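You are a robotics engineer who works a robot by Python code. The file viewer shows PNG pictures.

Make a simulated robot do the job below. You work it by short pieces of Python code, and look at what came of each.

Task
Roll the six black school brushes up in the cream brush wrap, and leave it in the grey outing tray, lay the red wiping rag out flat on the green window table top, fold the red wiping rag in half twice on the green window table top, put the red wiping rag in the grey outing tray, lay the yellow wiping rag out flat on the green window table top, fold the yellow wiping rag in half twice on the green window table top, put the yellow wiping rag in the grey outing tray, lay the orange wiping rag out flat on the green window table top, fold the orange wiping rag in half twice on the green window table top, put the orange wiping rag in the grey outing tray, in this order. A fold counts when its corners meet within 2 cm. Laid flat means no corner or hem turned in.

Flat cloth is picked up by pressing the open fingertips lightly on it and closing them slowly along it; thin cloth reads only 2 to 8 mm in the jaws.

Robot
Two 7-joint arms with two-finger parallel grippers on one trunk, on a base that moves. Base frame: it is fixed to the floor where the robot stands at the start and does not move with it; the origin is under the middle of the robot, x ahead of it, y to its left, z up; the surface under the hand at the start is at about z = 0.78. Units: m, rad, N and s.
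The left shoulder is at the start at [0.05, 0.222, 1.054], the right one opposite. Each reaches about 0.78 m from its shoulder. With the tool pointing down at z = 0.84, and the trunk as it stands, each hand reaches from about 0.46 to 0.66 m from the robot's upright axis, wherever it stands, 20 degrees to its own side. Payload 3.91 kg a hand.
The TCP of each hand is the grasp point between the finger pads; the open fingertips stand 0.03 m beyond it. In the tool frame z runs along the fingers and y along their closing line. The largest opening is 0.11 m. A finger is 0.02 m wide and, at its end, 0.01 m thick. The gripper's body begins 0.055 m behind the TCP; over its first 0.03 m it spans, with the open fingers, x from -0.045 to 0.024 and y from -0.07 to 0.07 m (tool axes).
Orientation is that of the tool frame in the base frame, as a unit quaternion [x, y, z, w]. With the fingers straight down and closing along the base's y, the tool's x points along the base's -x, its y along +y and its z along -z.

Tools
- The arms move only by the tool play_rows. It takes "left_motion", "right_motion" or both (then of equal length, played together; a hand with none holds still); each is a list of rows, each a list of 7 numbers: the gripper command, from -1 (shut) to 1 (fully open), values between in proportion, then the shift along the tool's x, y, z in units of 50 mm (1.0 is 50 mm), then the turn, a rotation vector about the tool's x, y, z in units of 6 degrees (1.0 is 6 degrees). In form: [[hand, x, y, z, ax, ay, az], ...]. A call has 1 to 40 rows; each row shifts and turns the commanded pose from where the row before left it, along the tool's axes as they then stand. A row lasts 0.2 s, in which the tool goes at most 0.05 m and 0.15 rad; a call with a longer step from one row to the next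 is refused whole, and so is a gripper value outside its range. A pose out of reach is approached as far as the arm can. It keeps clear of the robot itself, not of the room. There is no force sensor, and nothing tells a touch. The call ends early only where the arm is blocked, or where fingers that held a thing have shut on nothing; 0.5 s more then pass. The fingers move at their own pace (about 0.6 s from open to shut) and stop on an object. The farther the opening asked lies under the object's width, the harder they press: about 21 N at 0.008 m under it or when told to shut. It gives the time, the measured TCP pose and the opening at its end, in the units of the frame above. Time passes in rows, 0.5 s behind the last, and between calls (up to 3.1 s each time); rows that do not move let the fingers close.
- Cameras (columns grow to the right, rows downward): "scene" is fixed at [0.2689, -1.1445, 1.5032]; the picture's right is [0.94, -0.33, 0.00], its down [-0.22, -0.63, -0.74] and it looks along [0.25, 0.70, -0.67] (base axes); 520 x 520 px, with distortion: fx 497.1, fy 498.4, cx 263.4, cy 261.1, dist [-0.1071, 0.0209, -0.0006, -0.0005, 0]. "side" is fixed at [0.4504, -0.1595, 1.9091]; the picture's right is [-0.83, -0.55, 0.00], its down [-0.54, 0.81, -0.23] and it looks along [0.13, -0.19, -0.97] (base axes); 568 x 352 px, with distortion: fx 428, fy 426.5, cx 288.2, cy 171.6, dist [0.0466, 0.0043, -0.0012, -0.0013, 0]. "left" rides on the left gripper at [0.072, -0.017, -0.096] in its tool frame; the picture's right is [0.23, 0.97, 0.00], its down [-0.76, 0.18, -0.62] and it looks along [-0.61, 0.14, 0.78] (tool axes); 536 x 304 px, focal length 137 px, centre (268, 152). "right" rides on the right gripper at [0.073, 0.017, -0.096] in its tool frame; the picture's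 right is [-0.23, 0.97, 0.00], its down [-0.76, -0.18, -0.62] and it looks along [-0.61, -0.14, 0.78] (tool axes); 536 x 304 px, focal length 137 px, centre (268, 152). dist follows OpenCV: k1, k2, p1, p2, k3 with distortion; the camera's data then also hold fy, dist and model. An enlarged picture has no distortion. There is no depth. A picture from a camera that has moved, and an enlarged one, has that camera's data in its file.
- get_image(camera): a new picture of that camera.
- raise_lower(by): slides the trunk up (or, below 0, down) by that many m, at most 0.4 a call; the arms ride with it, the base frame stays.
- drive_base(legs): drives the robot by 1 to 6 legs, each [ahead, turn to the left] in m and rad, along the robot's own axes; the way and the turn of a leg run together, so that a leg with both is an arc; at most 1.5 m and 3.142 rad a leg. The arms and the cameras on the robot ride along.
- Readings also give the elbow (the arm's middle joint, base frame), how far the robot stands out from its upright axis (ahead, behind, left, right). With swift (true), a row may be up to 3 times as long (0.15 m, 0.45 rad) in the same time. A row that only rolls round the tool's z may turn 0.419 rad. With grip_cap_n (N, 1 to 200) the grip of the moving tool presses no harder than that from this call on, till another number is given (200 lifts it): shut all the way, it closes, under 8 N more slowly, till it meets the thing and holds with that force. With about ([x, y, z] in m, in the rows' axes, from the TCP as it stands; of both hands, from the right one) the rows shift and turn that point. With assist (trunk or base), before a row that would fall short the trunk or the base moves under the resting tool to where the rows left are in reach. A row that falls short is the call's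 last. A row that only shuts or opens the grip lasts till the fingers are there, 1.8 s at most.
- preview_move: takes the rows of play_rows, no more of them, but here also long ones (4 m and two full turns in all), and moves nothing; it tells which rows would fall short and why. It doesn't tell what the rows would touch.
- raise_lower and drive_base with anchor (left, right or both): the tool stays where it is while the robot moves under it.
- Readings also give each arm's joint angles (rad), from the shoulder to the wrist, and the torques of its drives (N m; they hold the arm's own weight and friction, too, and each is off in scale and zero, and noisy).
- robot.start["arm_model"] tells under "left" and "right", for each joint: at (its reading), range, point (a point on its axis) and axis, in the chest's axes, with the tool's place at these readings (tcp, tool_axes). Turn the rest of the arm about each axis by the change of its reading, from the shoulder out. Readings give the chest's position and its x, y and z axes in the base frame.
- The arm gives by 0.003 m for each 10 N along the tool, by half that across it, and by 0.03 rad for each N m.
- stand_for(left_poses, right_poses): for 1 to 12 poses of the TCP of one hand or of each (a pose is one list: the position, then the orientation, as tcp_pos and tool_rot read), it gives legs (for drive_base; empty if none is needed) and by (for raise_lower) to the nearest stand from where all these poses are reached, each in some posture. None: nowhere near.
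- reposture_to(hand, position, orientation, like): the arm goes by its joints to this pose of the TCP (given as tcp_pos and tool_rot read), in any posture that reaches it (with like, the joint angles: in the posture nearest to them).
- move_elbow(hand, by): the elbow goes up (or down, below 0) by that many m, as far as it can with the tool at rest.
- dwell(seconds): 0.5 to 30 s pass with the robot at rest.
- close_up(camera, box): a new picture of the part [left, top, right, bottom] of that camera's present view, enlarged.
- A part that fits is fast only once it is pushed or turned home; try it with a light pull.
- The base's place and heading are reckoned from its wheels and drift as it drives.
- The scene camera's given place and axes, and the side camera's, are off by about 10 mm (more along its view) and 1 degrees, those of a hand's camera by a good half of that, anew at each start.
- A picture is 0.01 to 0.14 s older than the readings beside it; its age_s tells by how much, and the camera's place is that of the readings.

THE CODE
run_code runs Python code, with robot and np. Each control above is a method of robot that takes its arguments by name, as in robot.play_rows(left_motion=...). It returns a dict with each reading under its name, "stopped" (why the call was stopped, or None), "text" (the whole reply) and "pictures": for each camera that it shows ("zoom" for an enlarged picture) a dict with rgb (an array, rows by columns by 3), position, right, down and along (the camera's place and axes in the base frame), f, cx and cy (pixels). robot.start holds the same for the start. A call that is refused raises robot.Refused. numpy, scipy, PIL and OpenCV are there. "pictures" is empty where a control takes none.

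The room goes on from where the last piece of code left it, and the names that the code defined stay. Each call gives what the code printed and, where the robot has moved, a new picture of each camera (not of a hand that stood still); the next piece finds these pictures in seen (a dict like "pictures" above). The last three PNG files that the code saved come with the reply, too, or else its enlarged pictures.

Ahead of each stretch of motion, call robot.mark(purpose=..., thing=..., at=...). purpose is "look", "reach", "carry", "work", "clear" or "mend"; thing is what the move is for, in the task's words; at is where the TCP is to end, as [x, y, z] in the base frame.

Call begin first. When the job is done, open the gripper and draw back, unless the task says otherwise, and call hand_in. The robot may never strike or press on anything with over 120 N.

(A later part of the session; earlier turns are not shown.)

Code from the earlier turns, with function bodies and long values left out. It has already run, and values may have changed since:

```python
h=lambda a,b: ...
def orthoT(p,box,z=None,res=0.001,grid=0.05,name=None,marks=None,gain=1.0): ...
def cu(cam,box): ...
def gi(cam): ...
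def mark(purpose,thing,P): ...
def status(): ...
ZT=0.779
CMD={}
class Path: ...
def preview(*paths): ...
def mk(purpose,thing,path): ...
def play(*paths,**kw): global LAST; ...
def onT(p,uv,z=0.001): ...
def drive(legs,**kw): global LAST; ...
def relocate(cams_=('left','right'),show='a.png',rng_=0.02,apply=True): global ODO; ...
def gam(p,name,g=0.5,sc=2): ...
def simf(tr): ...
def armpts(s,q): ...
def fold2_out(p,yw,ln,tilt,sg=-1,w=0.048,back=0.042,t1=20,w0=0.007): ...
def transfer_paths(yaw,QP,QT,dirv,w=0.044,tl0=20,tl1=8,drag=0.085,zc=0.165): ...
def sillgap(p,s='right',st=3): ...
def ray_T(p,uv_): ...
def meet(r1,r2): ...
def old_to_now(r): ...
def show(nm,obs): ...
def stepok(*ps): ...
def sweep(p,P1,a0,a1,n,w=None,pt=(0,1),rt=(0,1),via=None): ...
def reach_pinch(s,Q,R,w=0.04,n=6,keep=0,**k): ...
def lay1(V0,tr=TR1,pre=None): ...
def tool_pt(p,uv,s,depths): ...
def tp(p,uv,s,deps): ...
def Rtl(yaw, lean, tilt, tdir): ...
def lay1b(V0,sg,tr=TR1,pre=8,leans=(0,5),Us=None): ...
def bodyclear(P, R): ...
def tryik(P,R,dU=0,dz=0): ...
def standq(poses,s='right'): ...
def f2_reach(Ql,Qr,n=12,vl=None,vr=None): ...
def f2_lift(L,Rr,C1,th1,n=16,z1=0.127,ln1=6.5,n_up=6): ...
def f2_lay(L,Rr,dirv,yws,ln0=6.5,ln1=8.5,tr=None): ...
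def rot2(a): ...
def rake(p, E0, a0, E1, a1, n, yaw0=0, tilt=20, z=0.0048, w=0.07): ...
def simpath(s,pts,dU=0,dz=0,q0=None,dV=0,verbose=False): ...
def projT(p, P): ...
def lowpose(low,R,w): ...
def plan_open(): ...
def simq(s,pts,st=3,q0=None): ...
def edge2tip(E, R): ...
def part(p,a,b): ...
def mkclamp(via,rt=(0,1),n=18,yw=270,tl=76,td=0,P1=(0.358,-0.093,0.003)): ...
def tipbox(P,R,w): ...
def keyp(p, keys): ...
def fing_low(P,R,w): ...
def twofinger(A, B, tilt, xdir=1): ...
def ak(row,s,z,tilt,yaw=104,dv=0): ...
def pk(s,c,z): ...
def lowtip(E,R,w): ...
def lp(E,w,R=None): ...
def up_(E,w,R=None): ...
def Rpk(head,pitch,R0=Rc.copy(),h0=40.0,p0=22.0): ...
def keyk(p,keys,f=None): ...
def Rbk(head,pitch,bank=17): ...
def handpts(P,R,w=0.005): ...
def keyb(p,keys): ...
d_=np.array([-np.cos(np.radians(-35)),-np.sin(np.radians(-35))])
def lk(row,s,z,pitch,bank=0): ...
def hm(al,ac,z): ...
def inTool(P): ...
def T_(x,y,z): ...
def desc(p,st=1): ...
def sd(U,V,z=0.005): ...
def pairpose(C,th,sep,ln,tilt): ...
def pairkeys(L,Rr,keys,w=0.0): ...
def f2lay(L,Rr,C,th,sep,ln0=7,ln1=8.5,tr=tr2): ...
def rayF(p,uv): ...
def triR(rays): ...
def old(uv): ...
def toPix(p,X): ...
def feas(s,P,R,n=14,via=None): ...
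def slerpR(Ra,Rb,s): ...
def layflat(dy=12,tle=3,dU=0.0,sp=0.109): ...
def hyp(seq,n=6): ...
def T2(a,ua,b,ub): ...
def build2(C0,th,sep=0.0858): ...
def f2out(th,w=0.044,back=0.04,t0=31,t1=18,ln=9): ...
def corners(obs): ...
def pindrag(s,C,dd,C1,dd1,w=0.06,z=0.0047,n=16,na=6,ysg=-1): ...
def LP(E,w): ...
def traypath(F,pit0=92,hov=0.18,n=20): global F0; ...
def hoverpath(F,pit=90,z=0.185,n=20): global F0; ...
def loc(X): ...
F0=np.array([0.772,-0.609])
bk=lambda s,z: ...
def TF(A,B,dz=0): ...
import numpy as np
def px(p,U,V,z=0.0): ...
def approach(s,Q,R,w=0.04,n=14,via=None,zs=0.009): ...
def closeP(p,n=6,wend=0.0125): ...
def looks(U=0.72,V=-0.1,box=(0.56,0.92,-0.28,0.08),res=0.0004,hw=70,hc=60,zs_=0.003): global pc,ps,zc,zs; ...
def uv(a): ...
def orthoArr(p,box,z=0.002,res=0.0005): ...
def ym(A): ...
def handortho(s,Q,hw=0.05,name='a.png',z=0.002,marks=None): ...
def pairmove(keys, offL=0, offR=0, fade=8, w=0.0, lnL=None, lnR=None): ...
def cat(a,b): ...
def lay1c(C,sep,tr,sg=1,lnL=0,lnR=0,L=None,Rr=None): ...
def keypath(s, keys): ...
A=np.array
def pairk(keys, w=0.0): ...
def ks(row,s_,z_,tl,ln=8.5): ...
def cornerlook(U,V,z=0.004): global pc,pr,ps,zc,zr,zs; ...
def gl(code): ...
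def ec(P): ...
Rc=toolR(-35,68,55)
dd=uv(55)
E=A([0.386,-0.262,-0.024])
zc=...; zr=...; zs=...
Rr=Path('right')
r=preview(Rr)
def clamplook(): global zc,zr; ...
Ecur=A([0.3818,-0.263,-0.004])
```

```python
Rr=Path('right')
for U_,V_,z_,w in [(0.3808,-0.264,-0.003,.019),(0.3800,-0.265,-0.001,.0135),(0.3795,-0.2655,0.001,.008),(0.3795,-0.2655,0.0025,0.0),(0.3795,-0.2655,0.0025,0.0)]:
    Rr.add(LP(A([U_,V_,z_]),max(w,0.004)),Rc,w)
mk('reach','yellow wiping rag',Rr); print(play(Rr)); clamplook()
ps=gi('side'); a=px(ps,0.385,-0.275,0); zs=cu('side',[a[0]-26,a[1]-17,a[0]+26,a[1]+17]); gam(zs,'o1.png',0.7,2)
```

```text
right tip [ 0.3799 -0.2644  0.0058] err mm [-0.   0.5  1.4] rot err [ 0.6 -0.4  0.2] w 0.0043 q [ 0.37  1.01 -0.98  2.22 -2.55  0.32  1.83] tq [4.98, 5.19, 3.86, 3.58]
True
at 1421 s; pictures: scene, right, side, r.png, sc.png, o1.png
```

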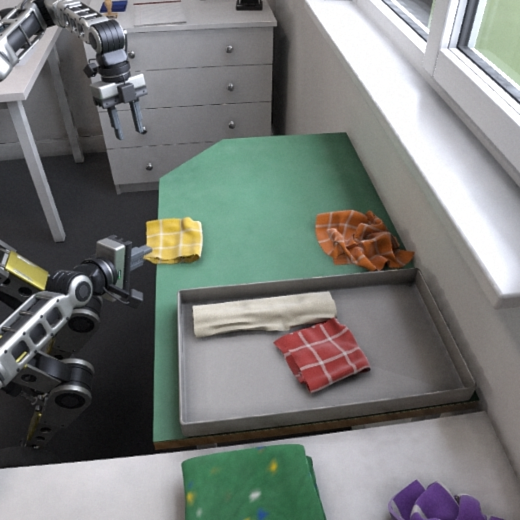

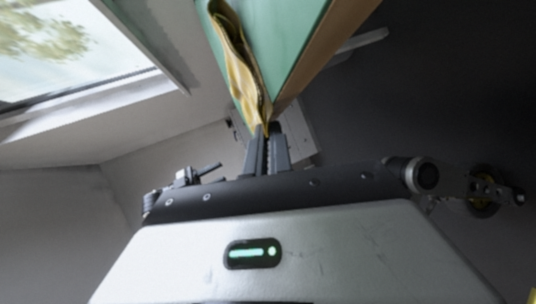

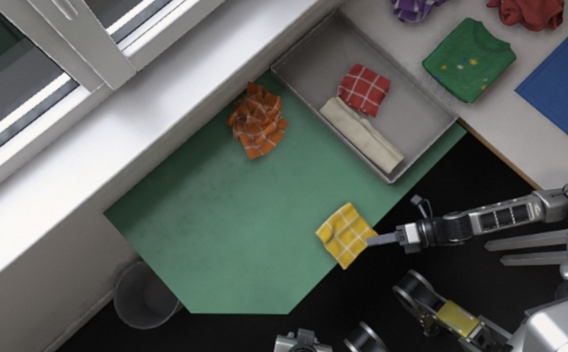

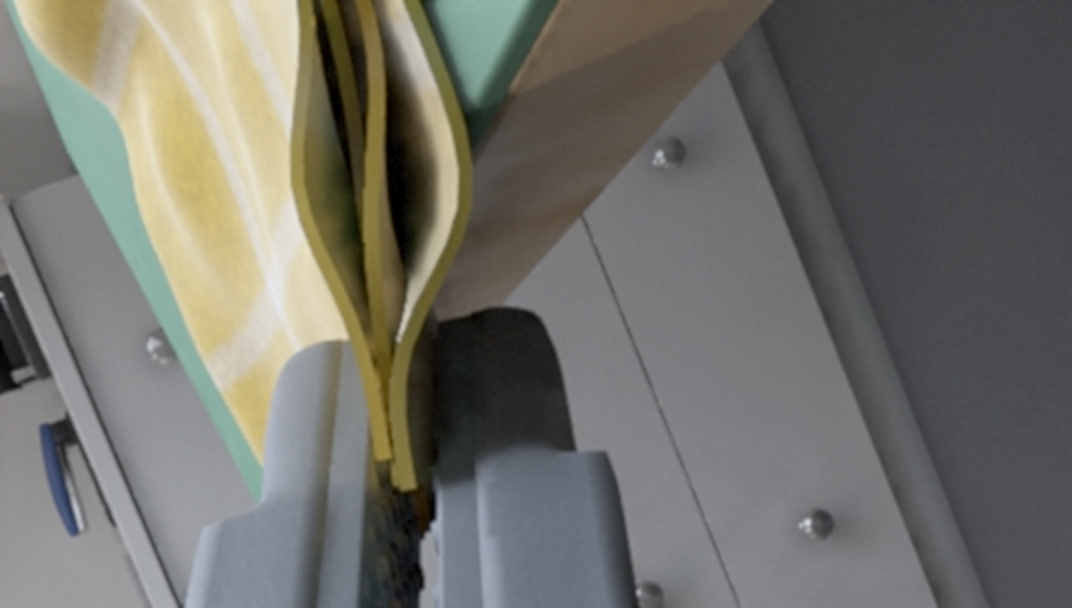

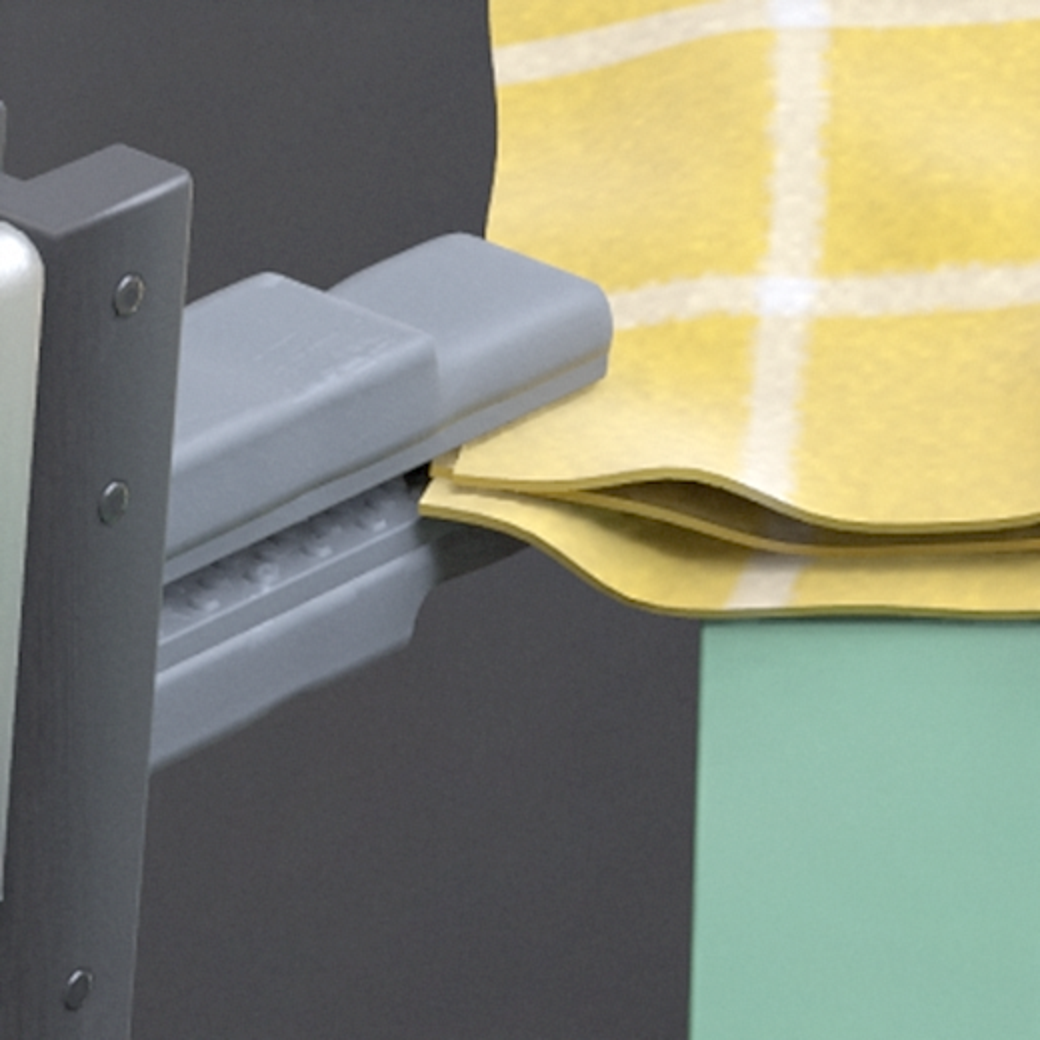

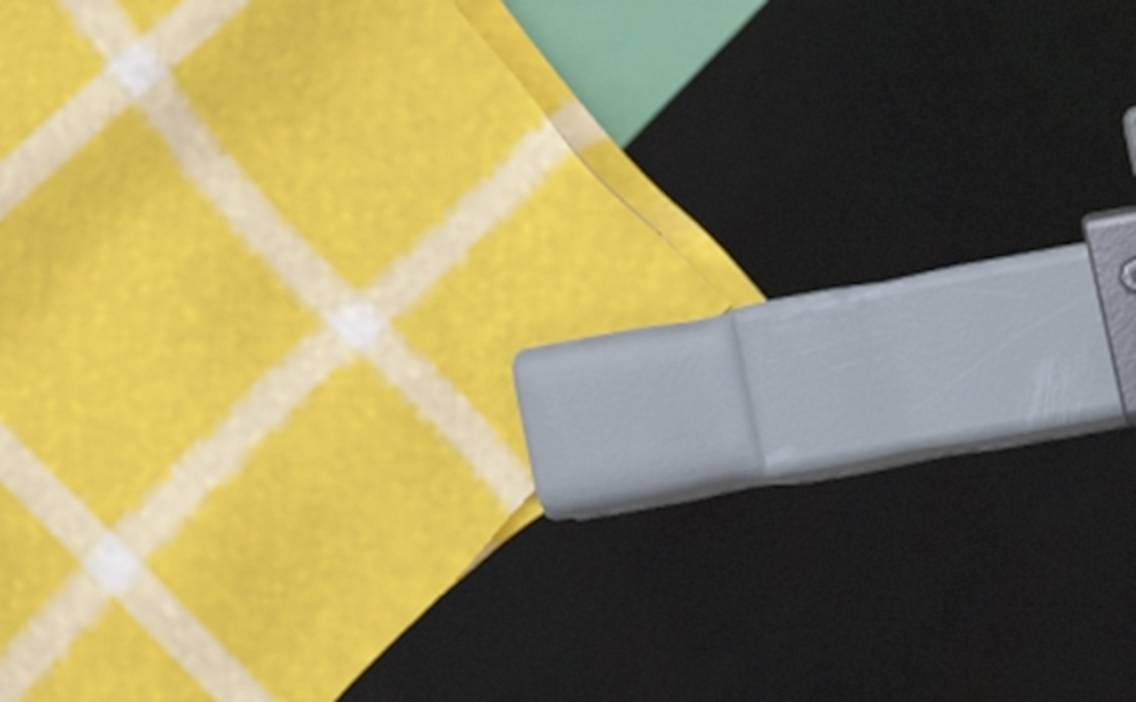

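```python
print('F0',F0,'d_',d_)
Pc=CMD['right'][0]; print(Pc)
Rr=Path('right'); keyk(Rr,[(0,Pc[0],Pc[1],Pc[2],40,22,0),(2,Pc[0]+0.002,Pc[1]+0.001,0.02,40,24,0),(5,.394,-.255,.065,40,36,0),(9,.416,-.247,.135,40,55,0),(13,.44,-.241,.195,40,70,0),(15,.447,-.24,.21,40,73,0)])
desc(Rr,3)
sv={k:(v[0].copy(),v[1].copy(),v[2]) for k,v in CMD.items()}
CMD['right']=Rr.pts[-1]; F0=A([0.615,-0.61,0.0])
try:
    H=hoverpath(F0,87,z=0.182); desc(H,3); n0=len(H.pts)
    print(lk(0,0,0.182,87),lk(14,.136,.033,53))
    keyb(H,[lk(0,0,0.182,87),lk(3,.006,.148,87),lk(5,.028,.122,84),lk(7,.056,.098,77),lk(9,.084,.075,70),lk(11,.111,.053,62),lk(14,.136,.033,53)]); desc(part(H,n0-1,len(H.pts)-1),2)
except Exception as e:
    import traceback; traceback.print_exc()
for k in sv: CMD[k]=sv[k]
orthoT(ps,(0.42,0.80,-0.70,-0.39),z=ZT+0.004,res=0.0005,grid=0.02,name='o1.png',gain=1.3)
```

```text
F0 [ 0.772 -0.609] d_ [-0.8192  0.5736]
[ 0.3799 -0.2649  0.0044]
0 [ 0.38  -0.265  0.004] tilt 68 tdir 55 x [ 0.82 -0.57  0.  ] w 0.0
3 [ 0.385 -0.262  0.033] tilt 63 tdir 56 x [ 0.82 -0.57 -0.02] w 0.0
6 [ 0.399 -0.253  0.082] tilt 50 tdir 58 x [ 0.81 -0.58 -0.08] w 0.0
9 [ 0.416 -0.247  0.135] tilt 37 tdir 64 x [ 0.79 -0.6  -0.14] w 0.0
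12 [ 0.435 -0.242  0.183] tilt 26 tdir 73 x [ 0.76 -0.62 -0.18] w 0.0
15 [ 0.447 -0.24   0.21 ] tilt 21 tdir 81 x [ 0.75 -0.64 -0.2 ] w 0.0
0 [ 0.447 -0.24   0.21 ] tilt 21 tdir 81 x [ 0.75 -0.64 -0.2 ] w 0.0
3 [ 0.475 -0.296  0.213] tilt 19 tdir 75 x [ 0.59 -0.78 -0.21] w 0.0
6 [ 0.502 -0.351  0.215] tilt 17 tdir 70 x [ 0.4  -0.89 -0.22] w 0.0
9 [ 0.528 -0.406  0.215] tilt 16 tdir 65 x [ 0.2  -0.95 -0.22] w 0.0
12 [ 0.553 -0.462  0.213] tilt 15 tdir 59 x [-0.01 -0.97 -0.23] w 0.0
15 [ 0.577 -0.518  0.205] tilt 15 tdir 53 x [-0.22 -0.95 -0.23] w 0.0
18 [ 0.6   -0.573  0.192] tilt 14 tdir 46 x [-0.42 -0.88 -0.23] w 0.0
20 [ 0.615 -0.61   0.182] tilt 14 tdir 41 x [-0.54 -0.81 -0.23] w 0.0
Traceback (most recent call last):
  File "code723", line 9, in <module>
    print(lk(0,0,0.182,87),lk(14,.136,.033,53))
          ~~^^^^^^^^^^^^^^
  File "code481", line 3, in lk
    def lk(row,s,z,pitch,bank=0): q=F0+s*d_; return (row,q[0],q[1],z,-40,pitch,bank,0)
                                    ~~^~~~~
ValueError: operands could not be broadcast together with shapes (3,) (2,)
at 1421 s; pictures: o1.png
```

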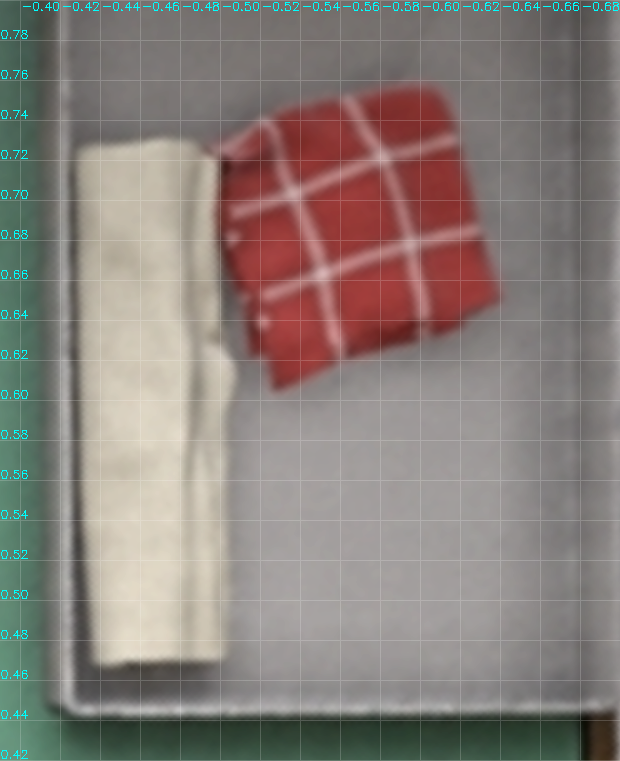

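```python
sv={k:(v[0].copy(),v[1].copy(),v[2]) for k,v in CMD.items()}
CMD['right']=Rr.pts[-1]; F0=A([0.635,-0.625])
try:
    H=hoverpath(F0,87,z=0.182); n0=len(H.pts)
    keyb(H,[lk(0,0,0.182,87),lk(3,.006,.148,87),lk(5,.028,.122,84),lk(7,.056,.098,77),lk(9,.084,.075,70),lk(11,.111,.053,62),lk(14,.136,.033,53)]); desc(part(H,n0-1,len(H.pts)-1),2)
except Exception as e:
    import traceback; traceback.print_exc()
for k in sv: CMD[k]=sv[k]
full=Path('right'); full.pts=list(Rr.pts)+list(H.pts[1:]); print(len(full.pts))
bad,Qq=simpath('right',full.pts); print(bad); print(np.round(np.array(Qq)[::4],2)); r=preview(full)
```

```text
0 [ 0.635 -0.625  0.182] tilt 14 tdir 41 x [-0.54 -0.81 -0.23] w 0.0
2 [ 0.633 -0.623  0.16 ] tilt 14 tdir 41 x [-0.54 -0.81 -0.23] w 0.0
4 [ 0.623 -0.617  0.135] tilt 14 tdir 37 x [-0.53 -0.81 -0.23] w 0.0
6 [ 0.601 -0.601  0.11 ] tilt 16 tdir 19 x [-0.52 -0.83 -0.22] w 0.0
8 [ 0.578 -0.585  0.086] tilt 21 tdir 2 x [-0.5  -0.84 -0.2 ] w 0.0
10 [ 0.554 -0.569  0.063] tilt 27 tdir -8 x [-0.48 -0.86 -0.18] w 0.0
12 [ 0.536 -0.556  0.045] tilt 33 tdir -14 x [-0.46 -0.87 -0.15] w 0.0
13 [ 0.529 -0.551  0.038] tilt 36 tdir -16 x [-0.46 -0.88 -0.14] w 0.0
50
[33, 34, 35, 36, 37, 38, 39, 40, 41, 42, 43, 44, 45, 46, 47, 48, 49]
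[[ 0.37  1.01 -0.97  2.22 -2.55  0.33  1.84]
 [ 0.64  0.99 -1.    2.3  -2.3   0.67  1.87]
 [ 1.09  0.77 -0.98  2.15 -1.86  1.25  1.93]
 [ 1.41  0.52 -1.    1.77 -1.59  1.63  1.94]
 [ 1.52  0.45 -1.01  1.56 -1.52  1.76  1.93]
 [ 1.55  0.56 -1.01  1.42 -1.55  1.82  1.98]
 [ 1.59  0.61 -1.03  1.22 -1.61  1.85  2.01]
 [ 1.64  0.61 -1.07  0.92 -1.7   1.83  1.99]
 [ 1.75  0.45 -1.13  0.29 -1.81  1.74  1.82]
 [ 1.66  0.54 -0.96  0.37 -1.99  1.69  1.97]
 [ 1.66  0.4  -0.86  0.07 -2.11  1.55  1.82]
 [ 1.57  0.35 -0.96  0.07 -2.08  1.39  1.83]
 [ 1.48  0.26 -1.18  0.07 -2.    1.18  1.93]]
49 rows: right hand would fall short: row 17, 18, 19 (row 17: the arm is stretched; short by 0.036 m and 0.122 rad; another posture of the arm reaches the last pose; with assist the robot looks for a place from which the rows are in reach)
at 1421 s; pictures: scene, side
```

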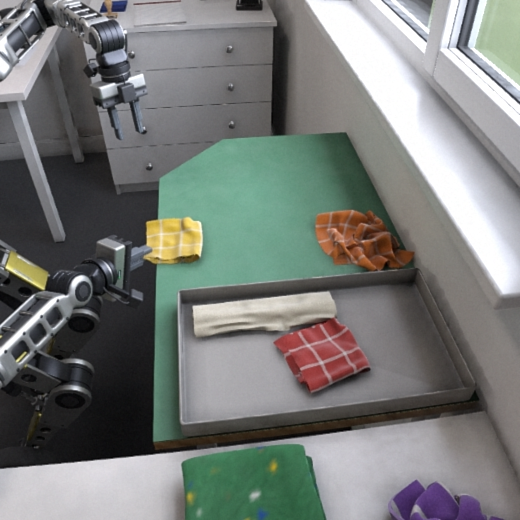

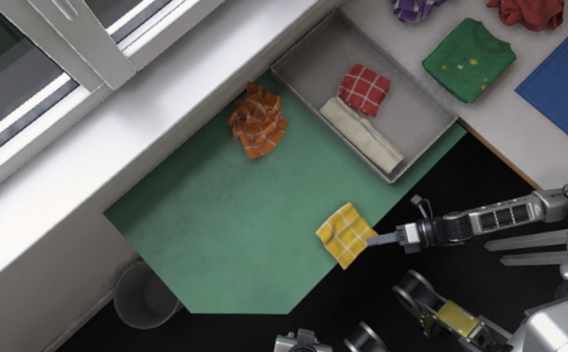

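```python
for dU_ in (-0.10,-0.17):
    q0=np.array(Qq[15]); 
    CMD['right']=(Rr.pts[-1][0]+A([-dU_,0,0]),Rr.pts[-1][1],0.0)
    H=hoverpath(F0,87,z=0.182)
    keyb(H,[lk(0,0,0.182,87),lk(3,.006,.148,87),lk(5,.028,.122,84),lk(7,.056,.098,77),lk(9,.084,.075,70),lk(11,.111,.053,62),lk(14,.136,.033,53)])
    P,R,w=H.pts[-1]
    for s_,z_ in [(.005,.005),(.014,.012),(.025,.021),(.035,.032),(.043,.046),(.045,.07)]: H.add(P+A([*(d_*s_),z_]),R,0.026)
    for k in sv: CMD[k]=sv[k]
    bad,Q2=simpath('right',H.pts,dU=dU_,q0=q0); print(dU_,bad); print(np.round(np.array(Q2)[::4],2))
```

```text
-0.1 [40]
[[ 1.51  0.42 -1.01  1.58 -1.52  1.75  1.91]
 [ 1.53  0.57 -1.    1.56 -1.52  1.81  2.04]
 [ 1.53  0.7  -0.99  1.5  -1.54  1.86  2.13]
 [ 1.54  0.8  -0.99  1.39 -1.58  1.88  2.19]
 [ 1.54  0.88 -1.    1.23 -1.64  1.86  2.24]
 [ 1.54  0.91 -1.02  1.02 -1.72  1.81  2.26]
 [ 1.4   1.   -1.02  1.22 -1.69  1.7   2.34]
 [ 1.18  1.25 -1.04  1.78 -1.82  1.42  2.63]
 [ 0.85  1.35 -0.95  2.18 -2.25  1.29  2.96]
 [ 0.33  1.23 -0.45  2.34 -2.49  1.46  2.96]
 [ 0.43  1.17 -0.31  2.47 -2.34  1.72  2.94]]
-0.17 [31, 32, 33, 34, 35, 36, 37, 38, 39, 40]
[[ 1.51  0.42 -1.01  1.58 -1.52  1.75  1.91]
 [ 1.52  0.6  -0.99  1.63 -1.5   1.81  2.08]
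 [ 1.51  0.76 -0.97  1.63 -1.5   1.86  2.21]
 [ 1.5   0.91 -0.95  1.6  -1.51  1.89  2.3 ]
 [ 1.47  1.05 -0.95  1.53 -1.54  1.87  2.37]
 [ 1.43  1.16 -0.95  1.42 -1.59  1.83  2.42]
 [ 1.29  1.25 -0.97  1.57 -1.57  1.67  2.47]
 [ 1.12  1.49 -1.03  2.06 -1.75  1.35  2.71]
 [ 2.38  1.7  -2.53  2.43 -2.25  1.24  2.96]
 [ 2.33  1.74 -2.53  2.47 -2.37  1.23  2.96]
 [ 2.62  1.62 -2.53  2.47 -2.04  1.42  2.96]]
at 1421 s; pictures: none, as the robot has not moved
```

```python
for dU_ in (-0.05,-0.075):
    CMD['right']=(Rr.pts[-1][0]+A([-dU_,0,0]),Rr.pts[-1][1],0.0)
    H=hoverpath(F0,87,z=0.182)
    keyb(H,[lk(0,0,0.182,87),lk(3,.006,.148,87),lk(5,.028,.122,84),lk(7,.056,.098,77),lk(9,.084,.075,70),lk(11,.111,.053,62),lk(14,.136,.033,53)])
    P,R,w=H.pts[-1]
    for s_,z_ in [(.005,.005),(.014,.012),(.025,.021),(.035,.032),(.043,.046),(.045,.07)]: H.add(P+A([*(d_*s_),z_]),R,0.026)
    for k in sv: CMD[k]=sv[k]
    bad,Q2=simpath('right',H.pts,dU=dU_,q0=np.array(Qq[15])); print(dU_,bad,np.round(Q2[20],2),np.round(Q2[34],2),np.round(Q2[-1],2))
r=preview(Rr)
if 'short' not in r['text']:
    mk('carry','yellow wiping rag',Rr); print(play(Rr))
    pr=gi('right'); zr=cu('right',[170,40,370,170]); gam(zr,'r.png',0.7,2)
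    pc=gi('scene'); b=px(pc,0.45,-0.23,0.13); zc=cu('scene',[b[0]-60,b[1]-60,b[0]+60,b[1]+60]); gam(zc,'sc.png',0.7,2)
```

```text
-0.05 [] [ 1.67  0.67 -1.09  0.56 -1.81  1.75  2.05] [ 0.8   1.2  -0.93  2.1  -2.45  1.33  2.96] [ 0.76  1.16 -0.65  2.29 -2.34  1.63  2.94]
-0.075 [] [ 1.6   0.8  -1.05  0.83 -1.77  1.79  2.18] [ 0.6   1.23 -0.74  2.19 -2.48  1.36  2.96] [ 0.6   1.17 -0.48  2.39 -2.34  1.68  2.94]
15 rows: every row is in reach
right tip [ 0.4462 -0.2406  0.2103] err mm [-0.8 -0.6  0.3] rot err [ 0.1 -0.2 -0.1] w 0.0043 q [ 1.49  0.42 -0.98  1.59 -1.54  1.76  1.91] tq [13.46, 0.58, 5.75, 1.39]
True
at 1425 s; pictures: scene, right, side, r.png, sc.png
```

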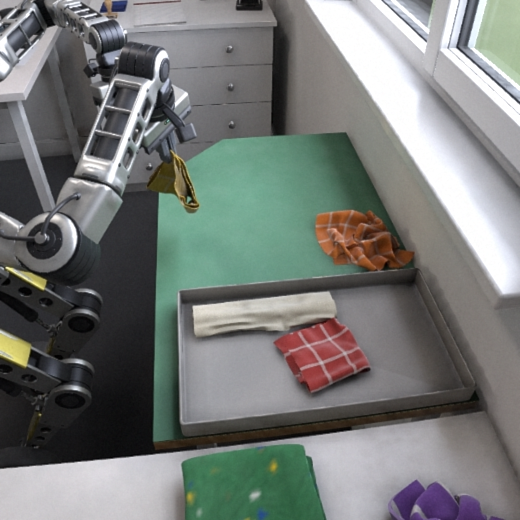

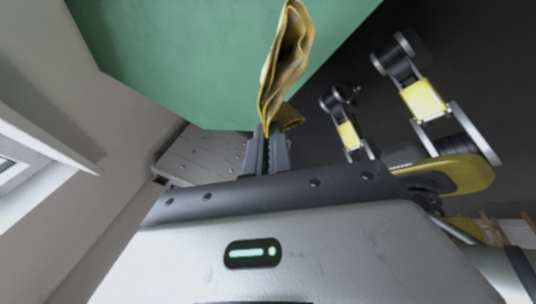

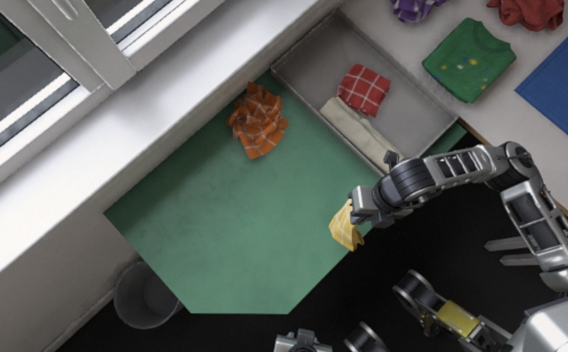

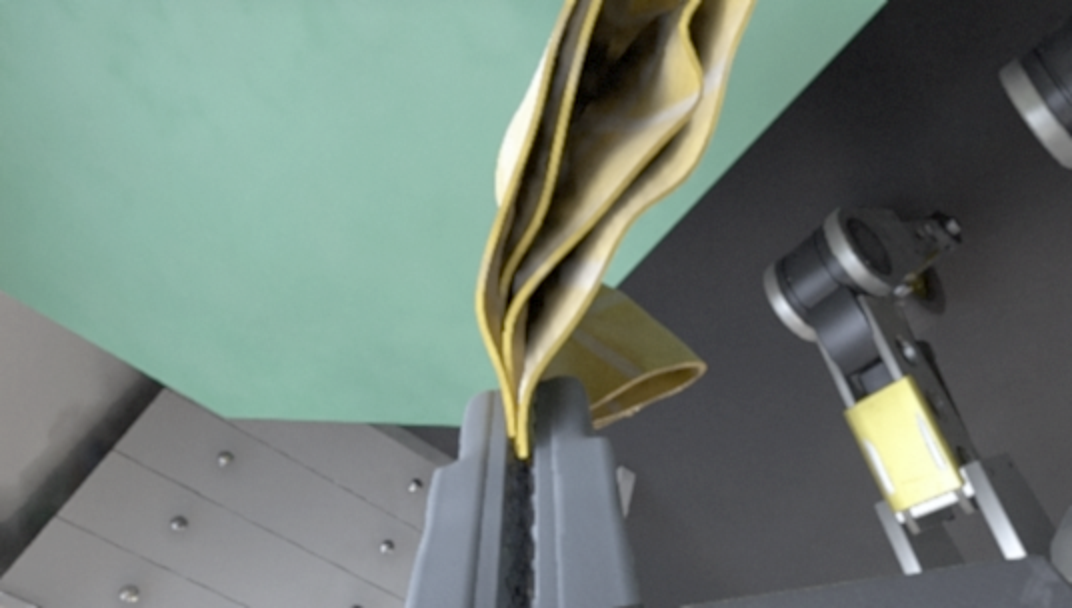

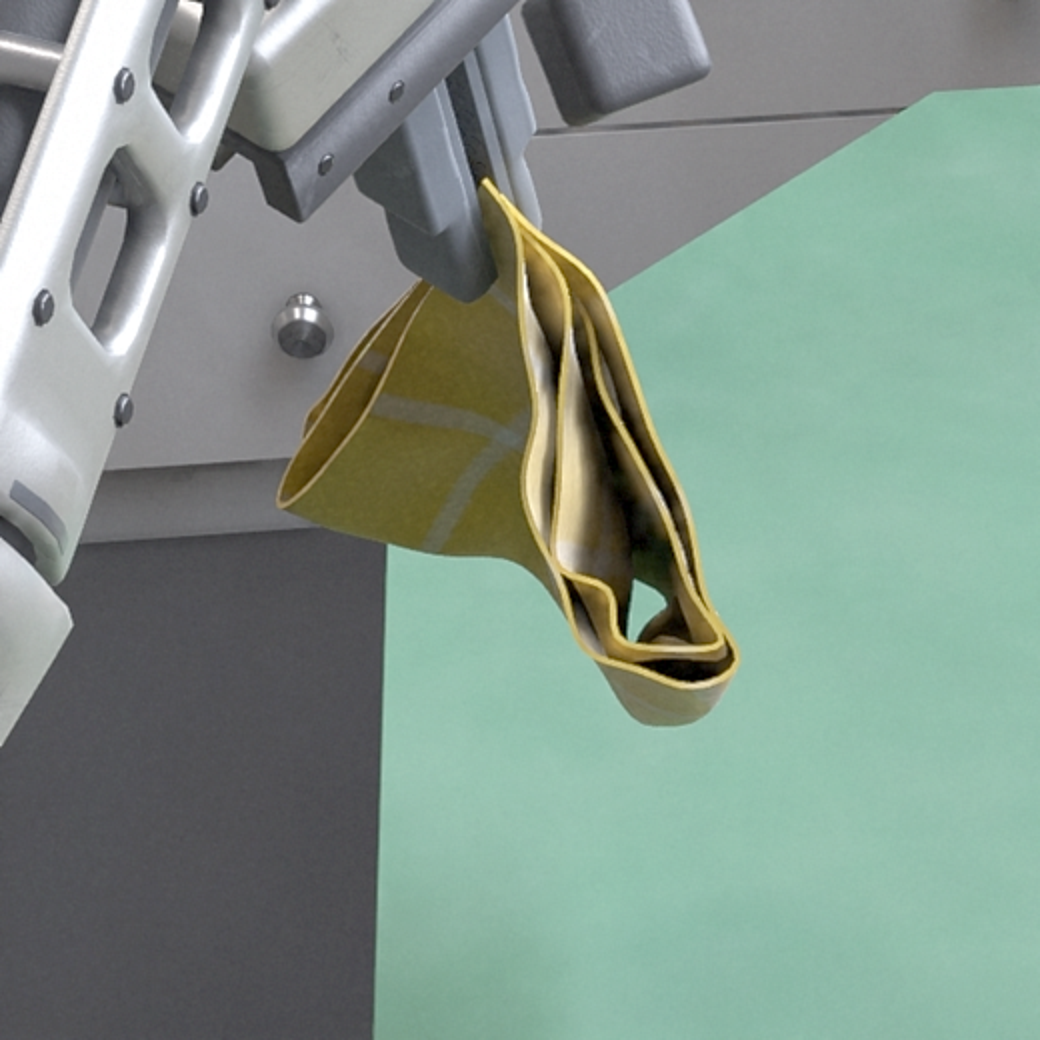

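```python
mark('carry','yellow wiping rag',A([0.502,-0.24,0.21]))
drive([[0.055,0]]); relocate(); status()
H=hoverpath(F0,87,z=0.182); print(stepok(H)); r=preview(H)
```

```text
chest [ 0.0368 -0.2078  1.0532] heading 0.3 None
points 202 inliers 198 ODO [ 0.0045  0.0041 -0.0127] -> [ 0.0046  0.0048 -0.014 ]
left tcp [0.3966 0.0189 0.9299] tip [0.3988 0.0154 0.9002] z [ 0.07 -0.12 -0.99] yaw 124.8 w 0.0406 q [ 2.15  1.11 -1.99  2.18  1.84 -1.38  0.04] tq [7.75, -2.56, 5.16, -1.3, -0.17, 0.19, -0.12] elb z 1.127
right tcp [ 0.5    -0.2507  1.0169] tip [ 0.5017 -0.2398  0.989 ] z [ 0.06  0.36 -0.93] yaw -40.5 w 0.0043 q [ 1.49  0.42 -0.98  1.59 -1.54  1.76  1.91] tq [13.91, 0.19, 6.02, 0.83, 0.09, -0.31, 0.04] elb z 1.043
t 1426.1 stopped None chest [ 0.0368 -0.2069  1.0532]
max step 0.072 0.02
True
20 rows: every row is in reach
at 1427 s; pictures: scene, right, left, side, a.png
```

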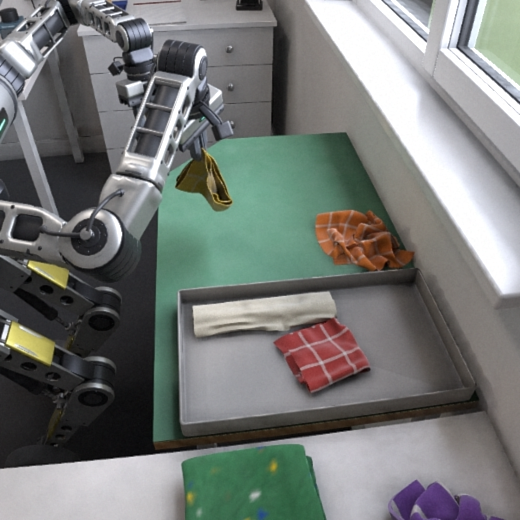

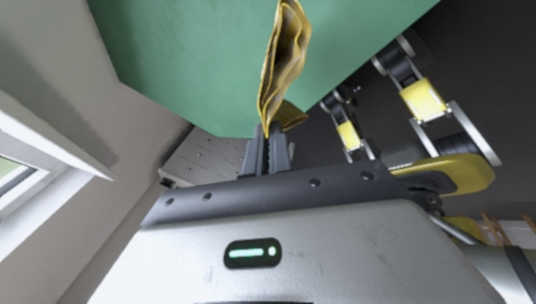

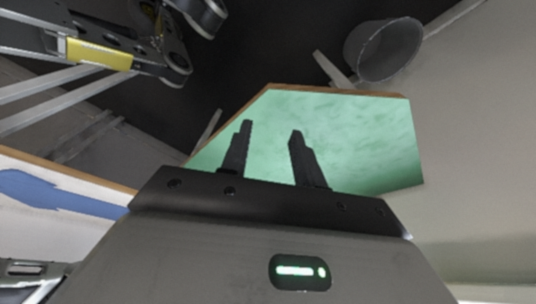

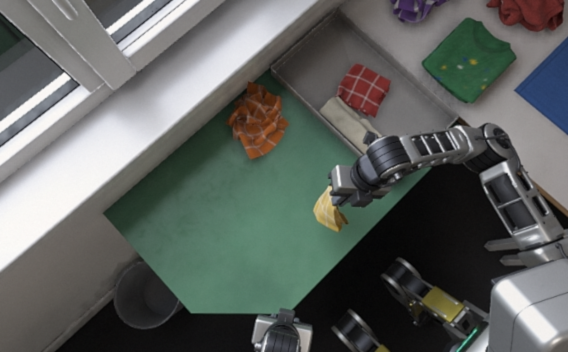

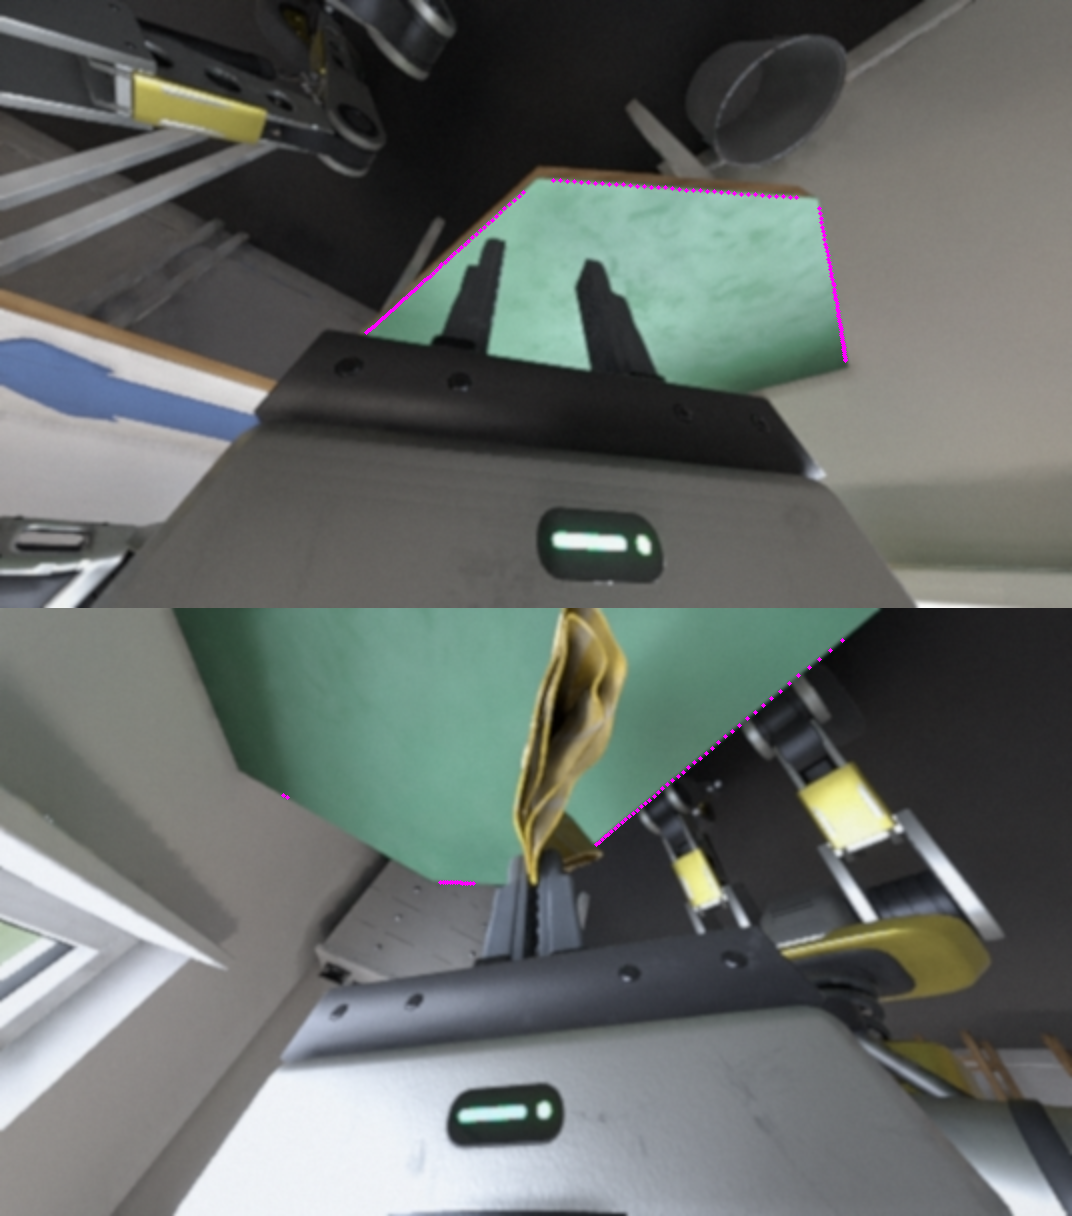

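```python
mk('carry','yellow wiping rag',H); print(play(H))
pc=gi('scene'); b=px(pc,0.62,-0.61,0.08); zc=cu('scene',[b[0]-90,b[1]-90,b[0]+90,b[1]+90]); gam(zc,'sc.png',0.7,2)
ps=gi('side'); a=px(ps,0.62,-0.61,0.05); zs=cu('side',[a[0]-55,a[1]-35,a[0]+55,a[1]+35]); gam(zs,'o1.png',0.7,2)
pr=gi('right'); zr=cu('right',[150,0,400,160]); gam(zr,'r.png',0.7,2)
```

```text
right tip [ 0.6348 -0.6251  0.1823] err mm [-0.2 -0.1  0.3] rot err [ 0.1 -0.1 -0.1] w 0.0043 q [ 1.68  0.71 -1.19  0.63 -1.71  1.73  2.09] tq [14.44, -0.22, 3.61, 2.37]
True
at 1433 s; pictures: scene, right, side, sc.png, o1.png, r.png
```

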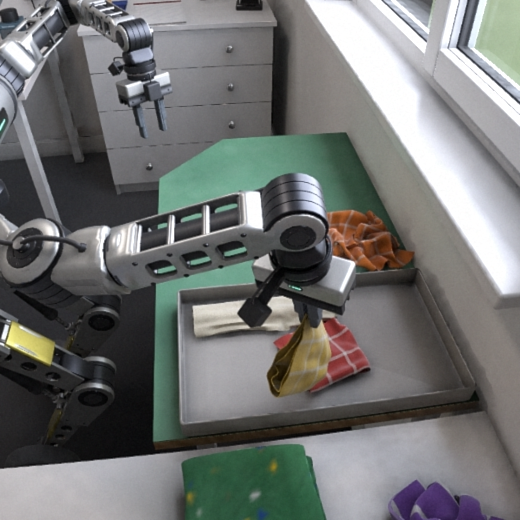

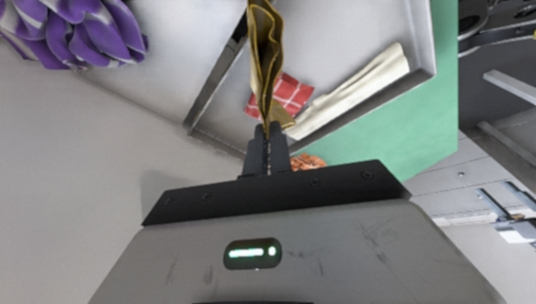

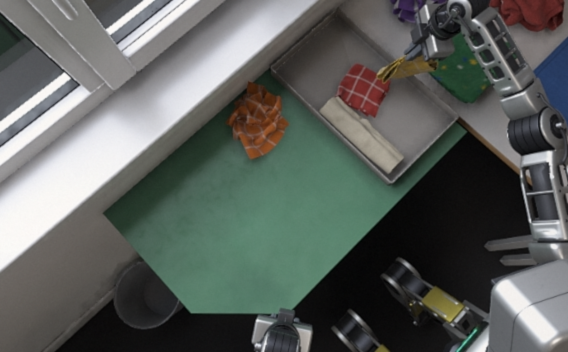

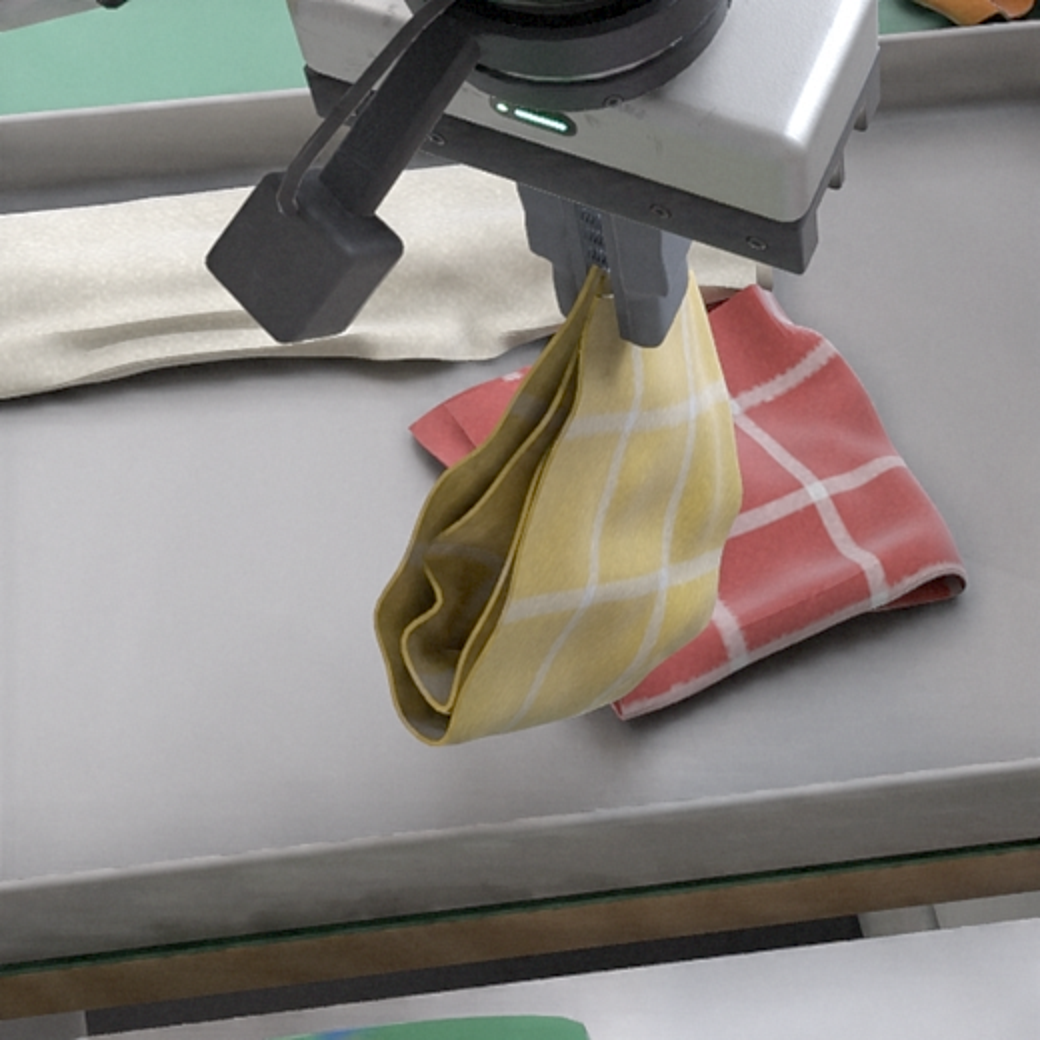

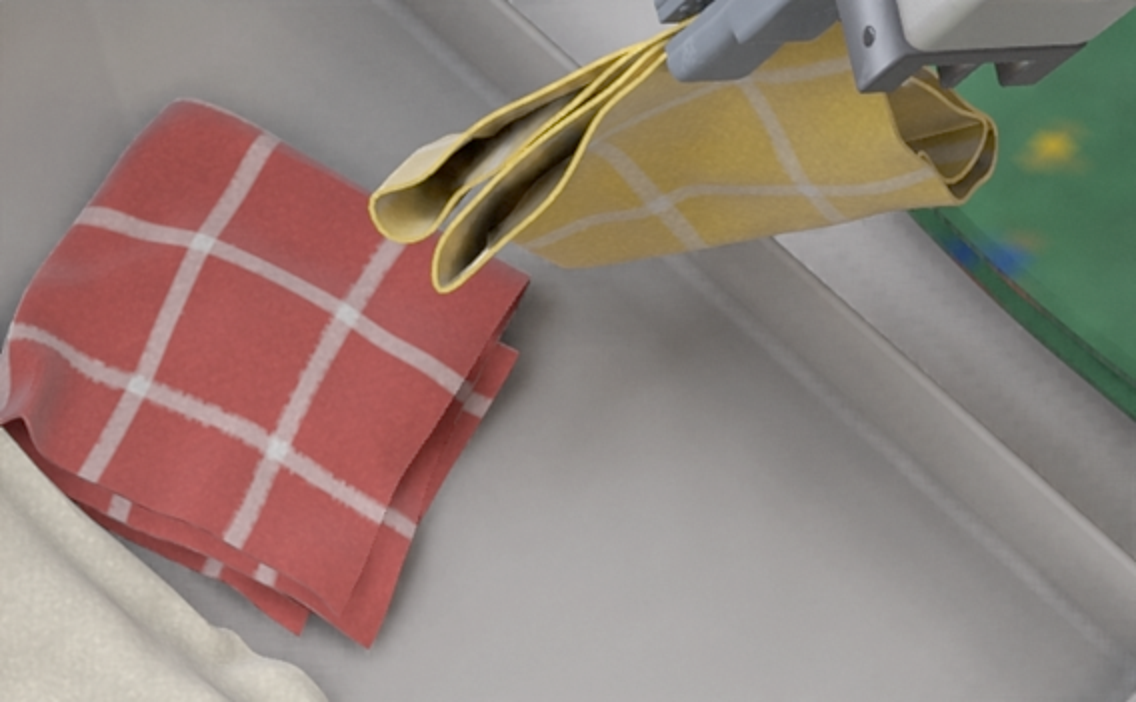

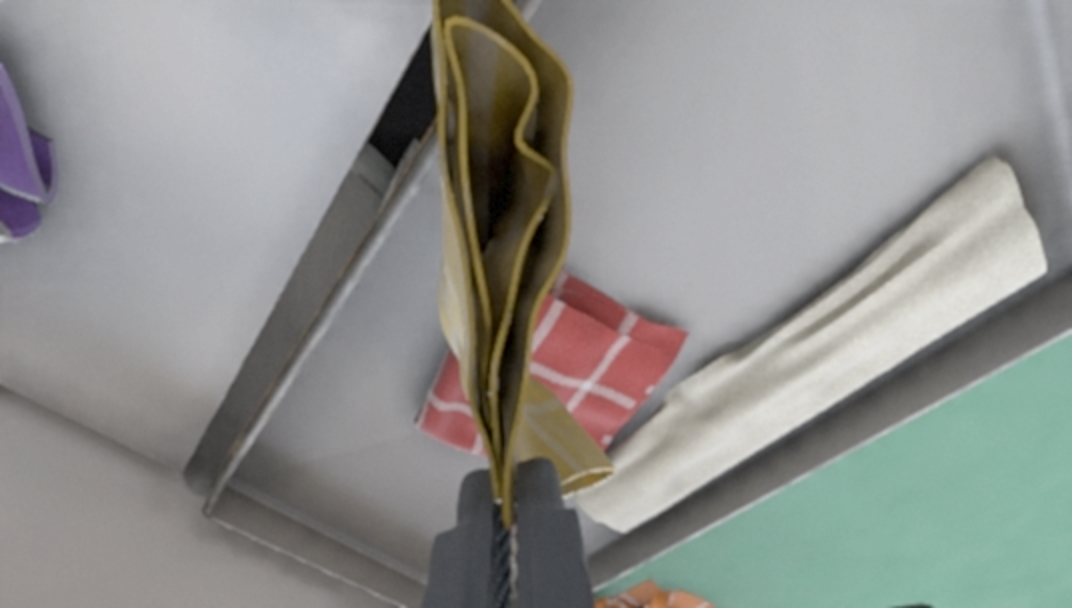

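```python
print('right top',T2(zc,(440,745),zs,(992,122)))
print('right bot',T2(zc,(376,612),zs,(893,128)))
print('right mid',T2(zc,(400,712),zs,(960,205)))
print('left',T2(zs,(443,292),zr,(610,472)))
for uvp in [(565,267),(505,243)]:
    o,d=rayF(zs,h(*uvp)); print([ (np.round(o+d*(z_-o[2])/d[2],3),np.round(np.array(projT(zc,o+d*(z_-o[2])/d[2]))*2)) for z_ in (0.02,0.03,0.04,0.05)])
for n_,uvp in [('red stack',(369,648)),('red right',(517,350)),('red right2',(529,280))]: print(n_,onT(zs,h(*uvp),0.008))
print('wall foot',onT(zs,h(800,390),0.0033),onT(zs,h(1050,610),0.0033),'rim',onT(zs,h(900,335),0.04))
```

```text
right top (array([ 0.5818, -0.6998,  0.1183]), 2.5)
right bot (array([ 0.5835, -0.6705,  0.1326]), 10.5)
right mid (array([ 0.5741, -0.6834,  0.1071]), 3.4)
left (array([ 0.6435, -0.5623,  0.1177]), 1.2)
[(array([ 0.643, -0.642,  0.02 ]), array([610., 726.])), (array([ 0.641, -0.637,  0.03 ]), array([603., 690.])), (array([ 0.64 , -0.631,  0.04 ]), array([597., 653.])), (array([ 0.638, -0.626,  0.05 ]), array([590., 616.]))]
[(array([ 0.66 , -0.635,  0.02 ]), array([665., 697.])), (array([ 0.658, -0.63 ,  0.03 ]), array([658., 661.])), (array([ 0.656, -0.625,  0.04 ]), array([651., 625.])), (array([ 0.654, -0.619,  0.05 ]), array([644., 589.]))]
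red stack [ 0.6042 -0.5251  0.008 ]
red right [ 0.6369 -0.6199  0.008 ]
red right2 [ 0.6491 -0.638   0.008 ]
wall foot [ 0.574  -0.6714  0.0033] [ 0.4812 -0.673   0.0033] rim [ 0.5626 -0.6833  0.04  ]
at 1433 s; pictures: none, as the robot has not moved
```

```python
F0=A([0.635,-0.625])
Rr=Path('right')
keyb(Rr,[lk(0,0,0.182,87),lk(2,.014,.172,87),lk(4,.024,.149,86),lk(6,.040,.123,83),lk(8,.063,.098,77),lk(10,.088,.075,70),lk(12,.112,.053,62),lk(15,.134,.033,53)])
for i,(P,R,w) in enumerate(Rr.pts):
    if i: Rr.pts[i]=(P+A([0,-0.004*min(1,i/4),0]),R,w)
desc(Rr,3); r=preview(Rr)
if 'short' not in r['text']:
    mk('carry','yellow wiping rag',Rr); print(play(Rr))
    pc=gi('scene'); b=px(pc,0.55,-0.58,0.02); zc=cu('scene',[b[0]-90,b[1]-90,b[0]+90,b[1]+90]); gam(zc,'sc.png',0.7,2)
    ps=gi('side'); a=px(ps,0.56,-0.58,0.01); zs=cu('side',[a[0]-55,a[1]-35,a[0]+55,a[1]+35]); gam(zs,'o1.png',0.7,2)
    pr=gi('right'); zr=cu('right',[120,0,400,170]); gam(zr,'r.png',0.7,2)
```

```text
0 [ 0.635 -0.625  0.182] tilt 14 tdir 41 x [-0.54 -0.81 -0.23] w 0.0
3 [ 0.62  -0.617  0.162] tilt 14 tdir 40 x [-0.54 -0.81 -0.23] w 0.0
6 [ 0.602 -0.606  0.123] tilt 15 tdir 26 x [-0.52 -0.82 -0.23] w 0.0
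9 [ 0.573 -0.586  0.086] tilt 21 tdir 2 x [-0.5  -0.84 -0.2 ] w 0.0
12 [ 0.543 -0.565  0.053] tilt 30 tdir -12 x [-0.47 -0.87 -0.17] w 0.0
15 [ 0.525 -0.552  0.033] tilt 39 tdir -17 x [-0.45 -0.88 -0.13] w 0.0
15 rows: every row is in reach
right tip [ 0.5255 -0.552   0.0334] err mm [0.2 0.1 0.4] rot err [0.2 0.1 0. ] w 0.0043 q [ 0.94  1.26 -1.1   2.1  -2.42  1.27  3.  ] tq [9.1, 5.33, 6.35, 1.71]
True
at 1438 s; pictures: scene, right, side, sc.png, o1.png, r.png
```

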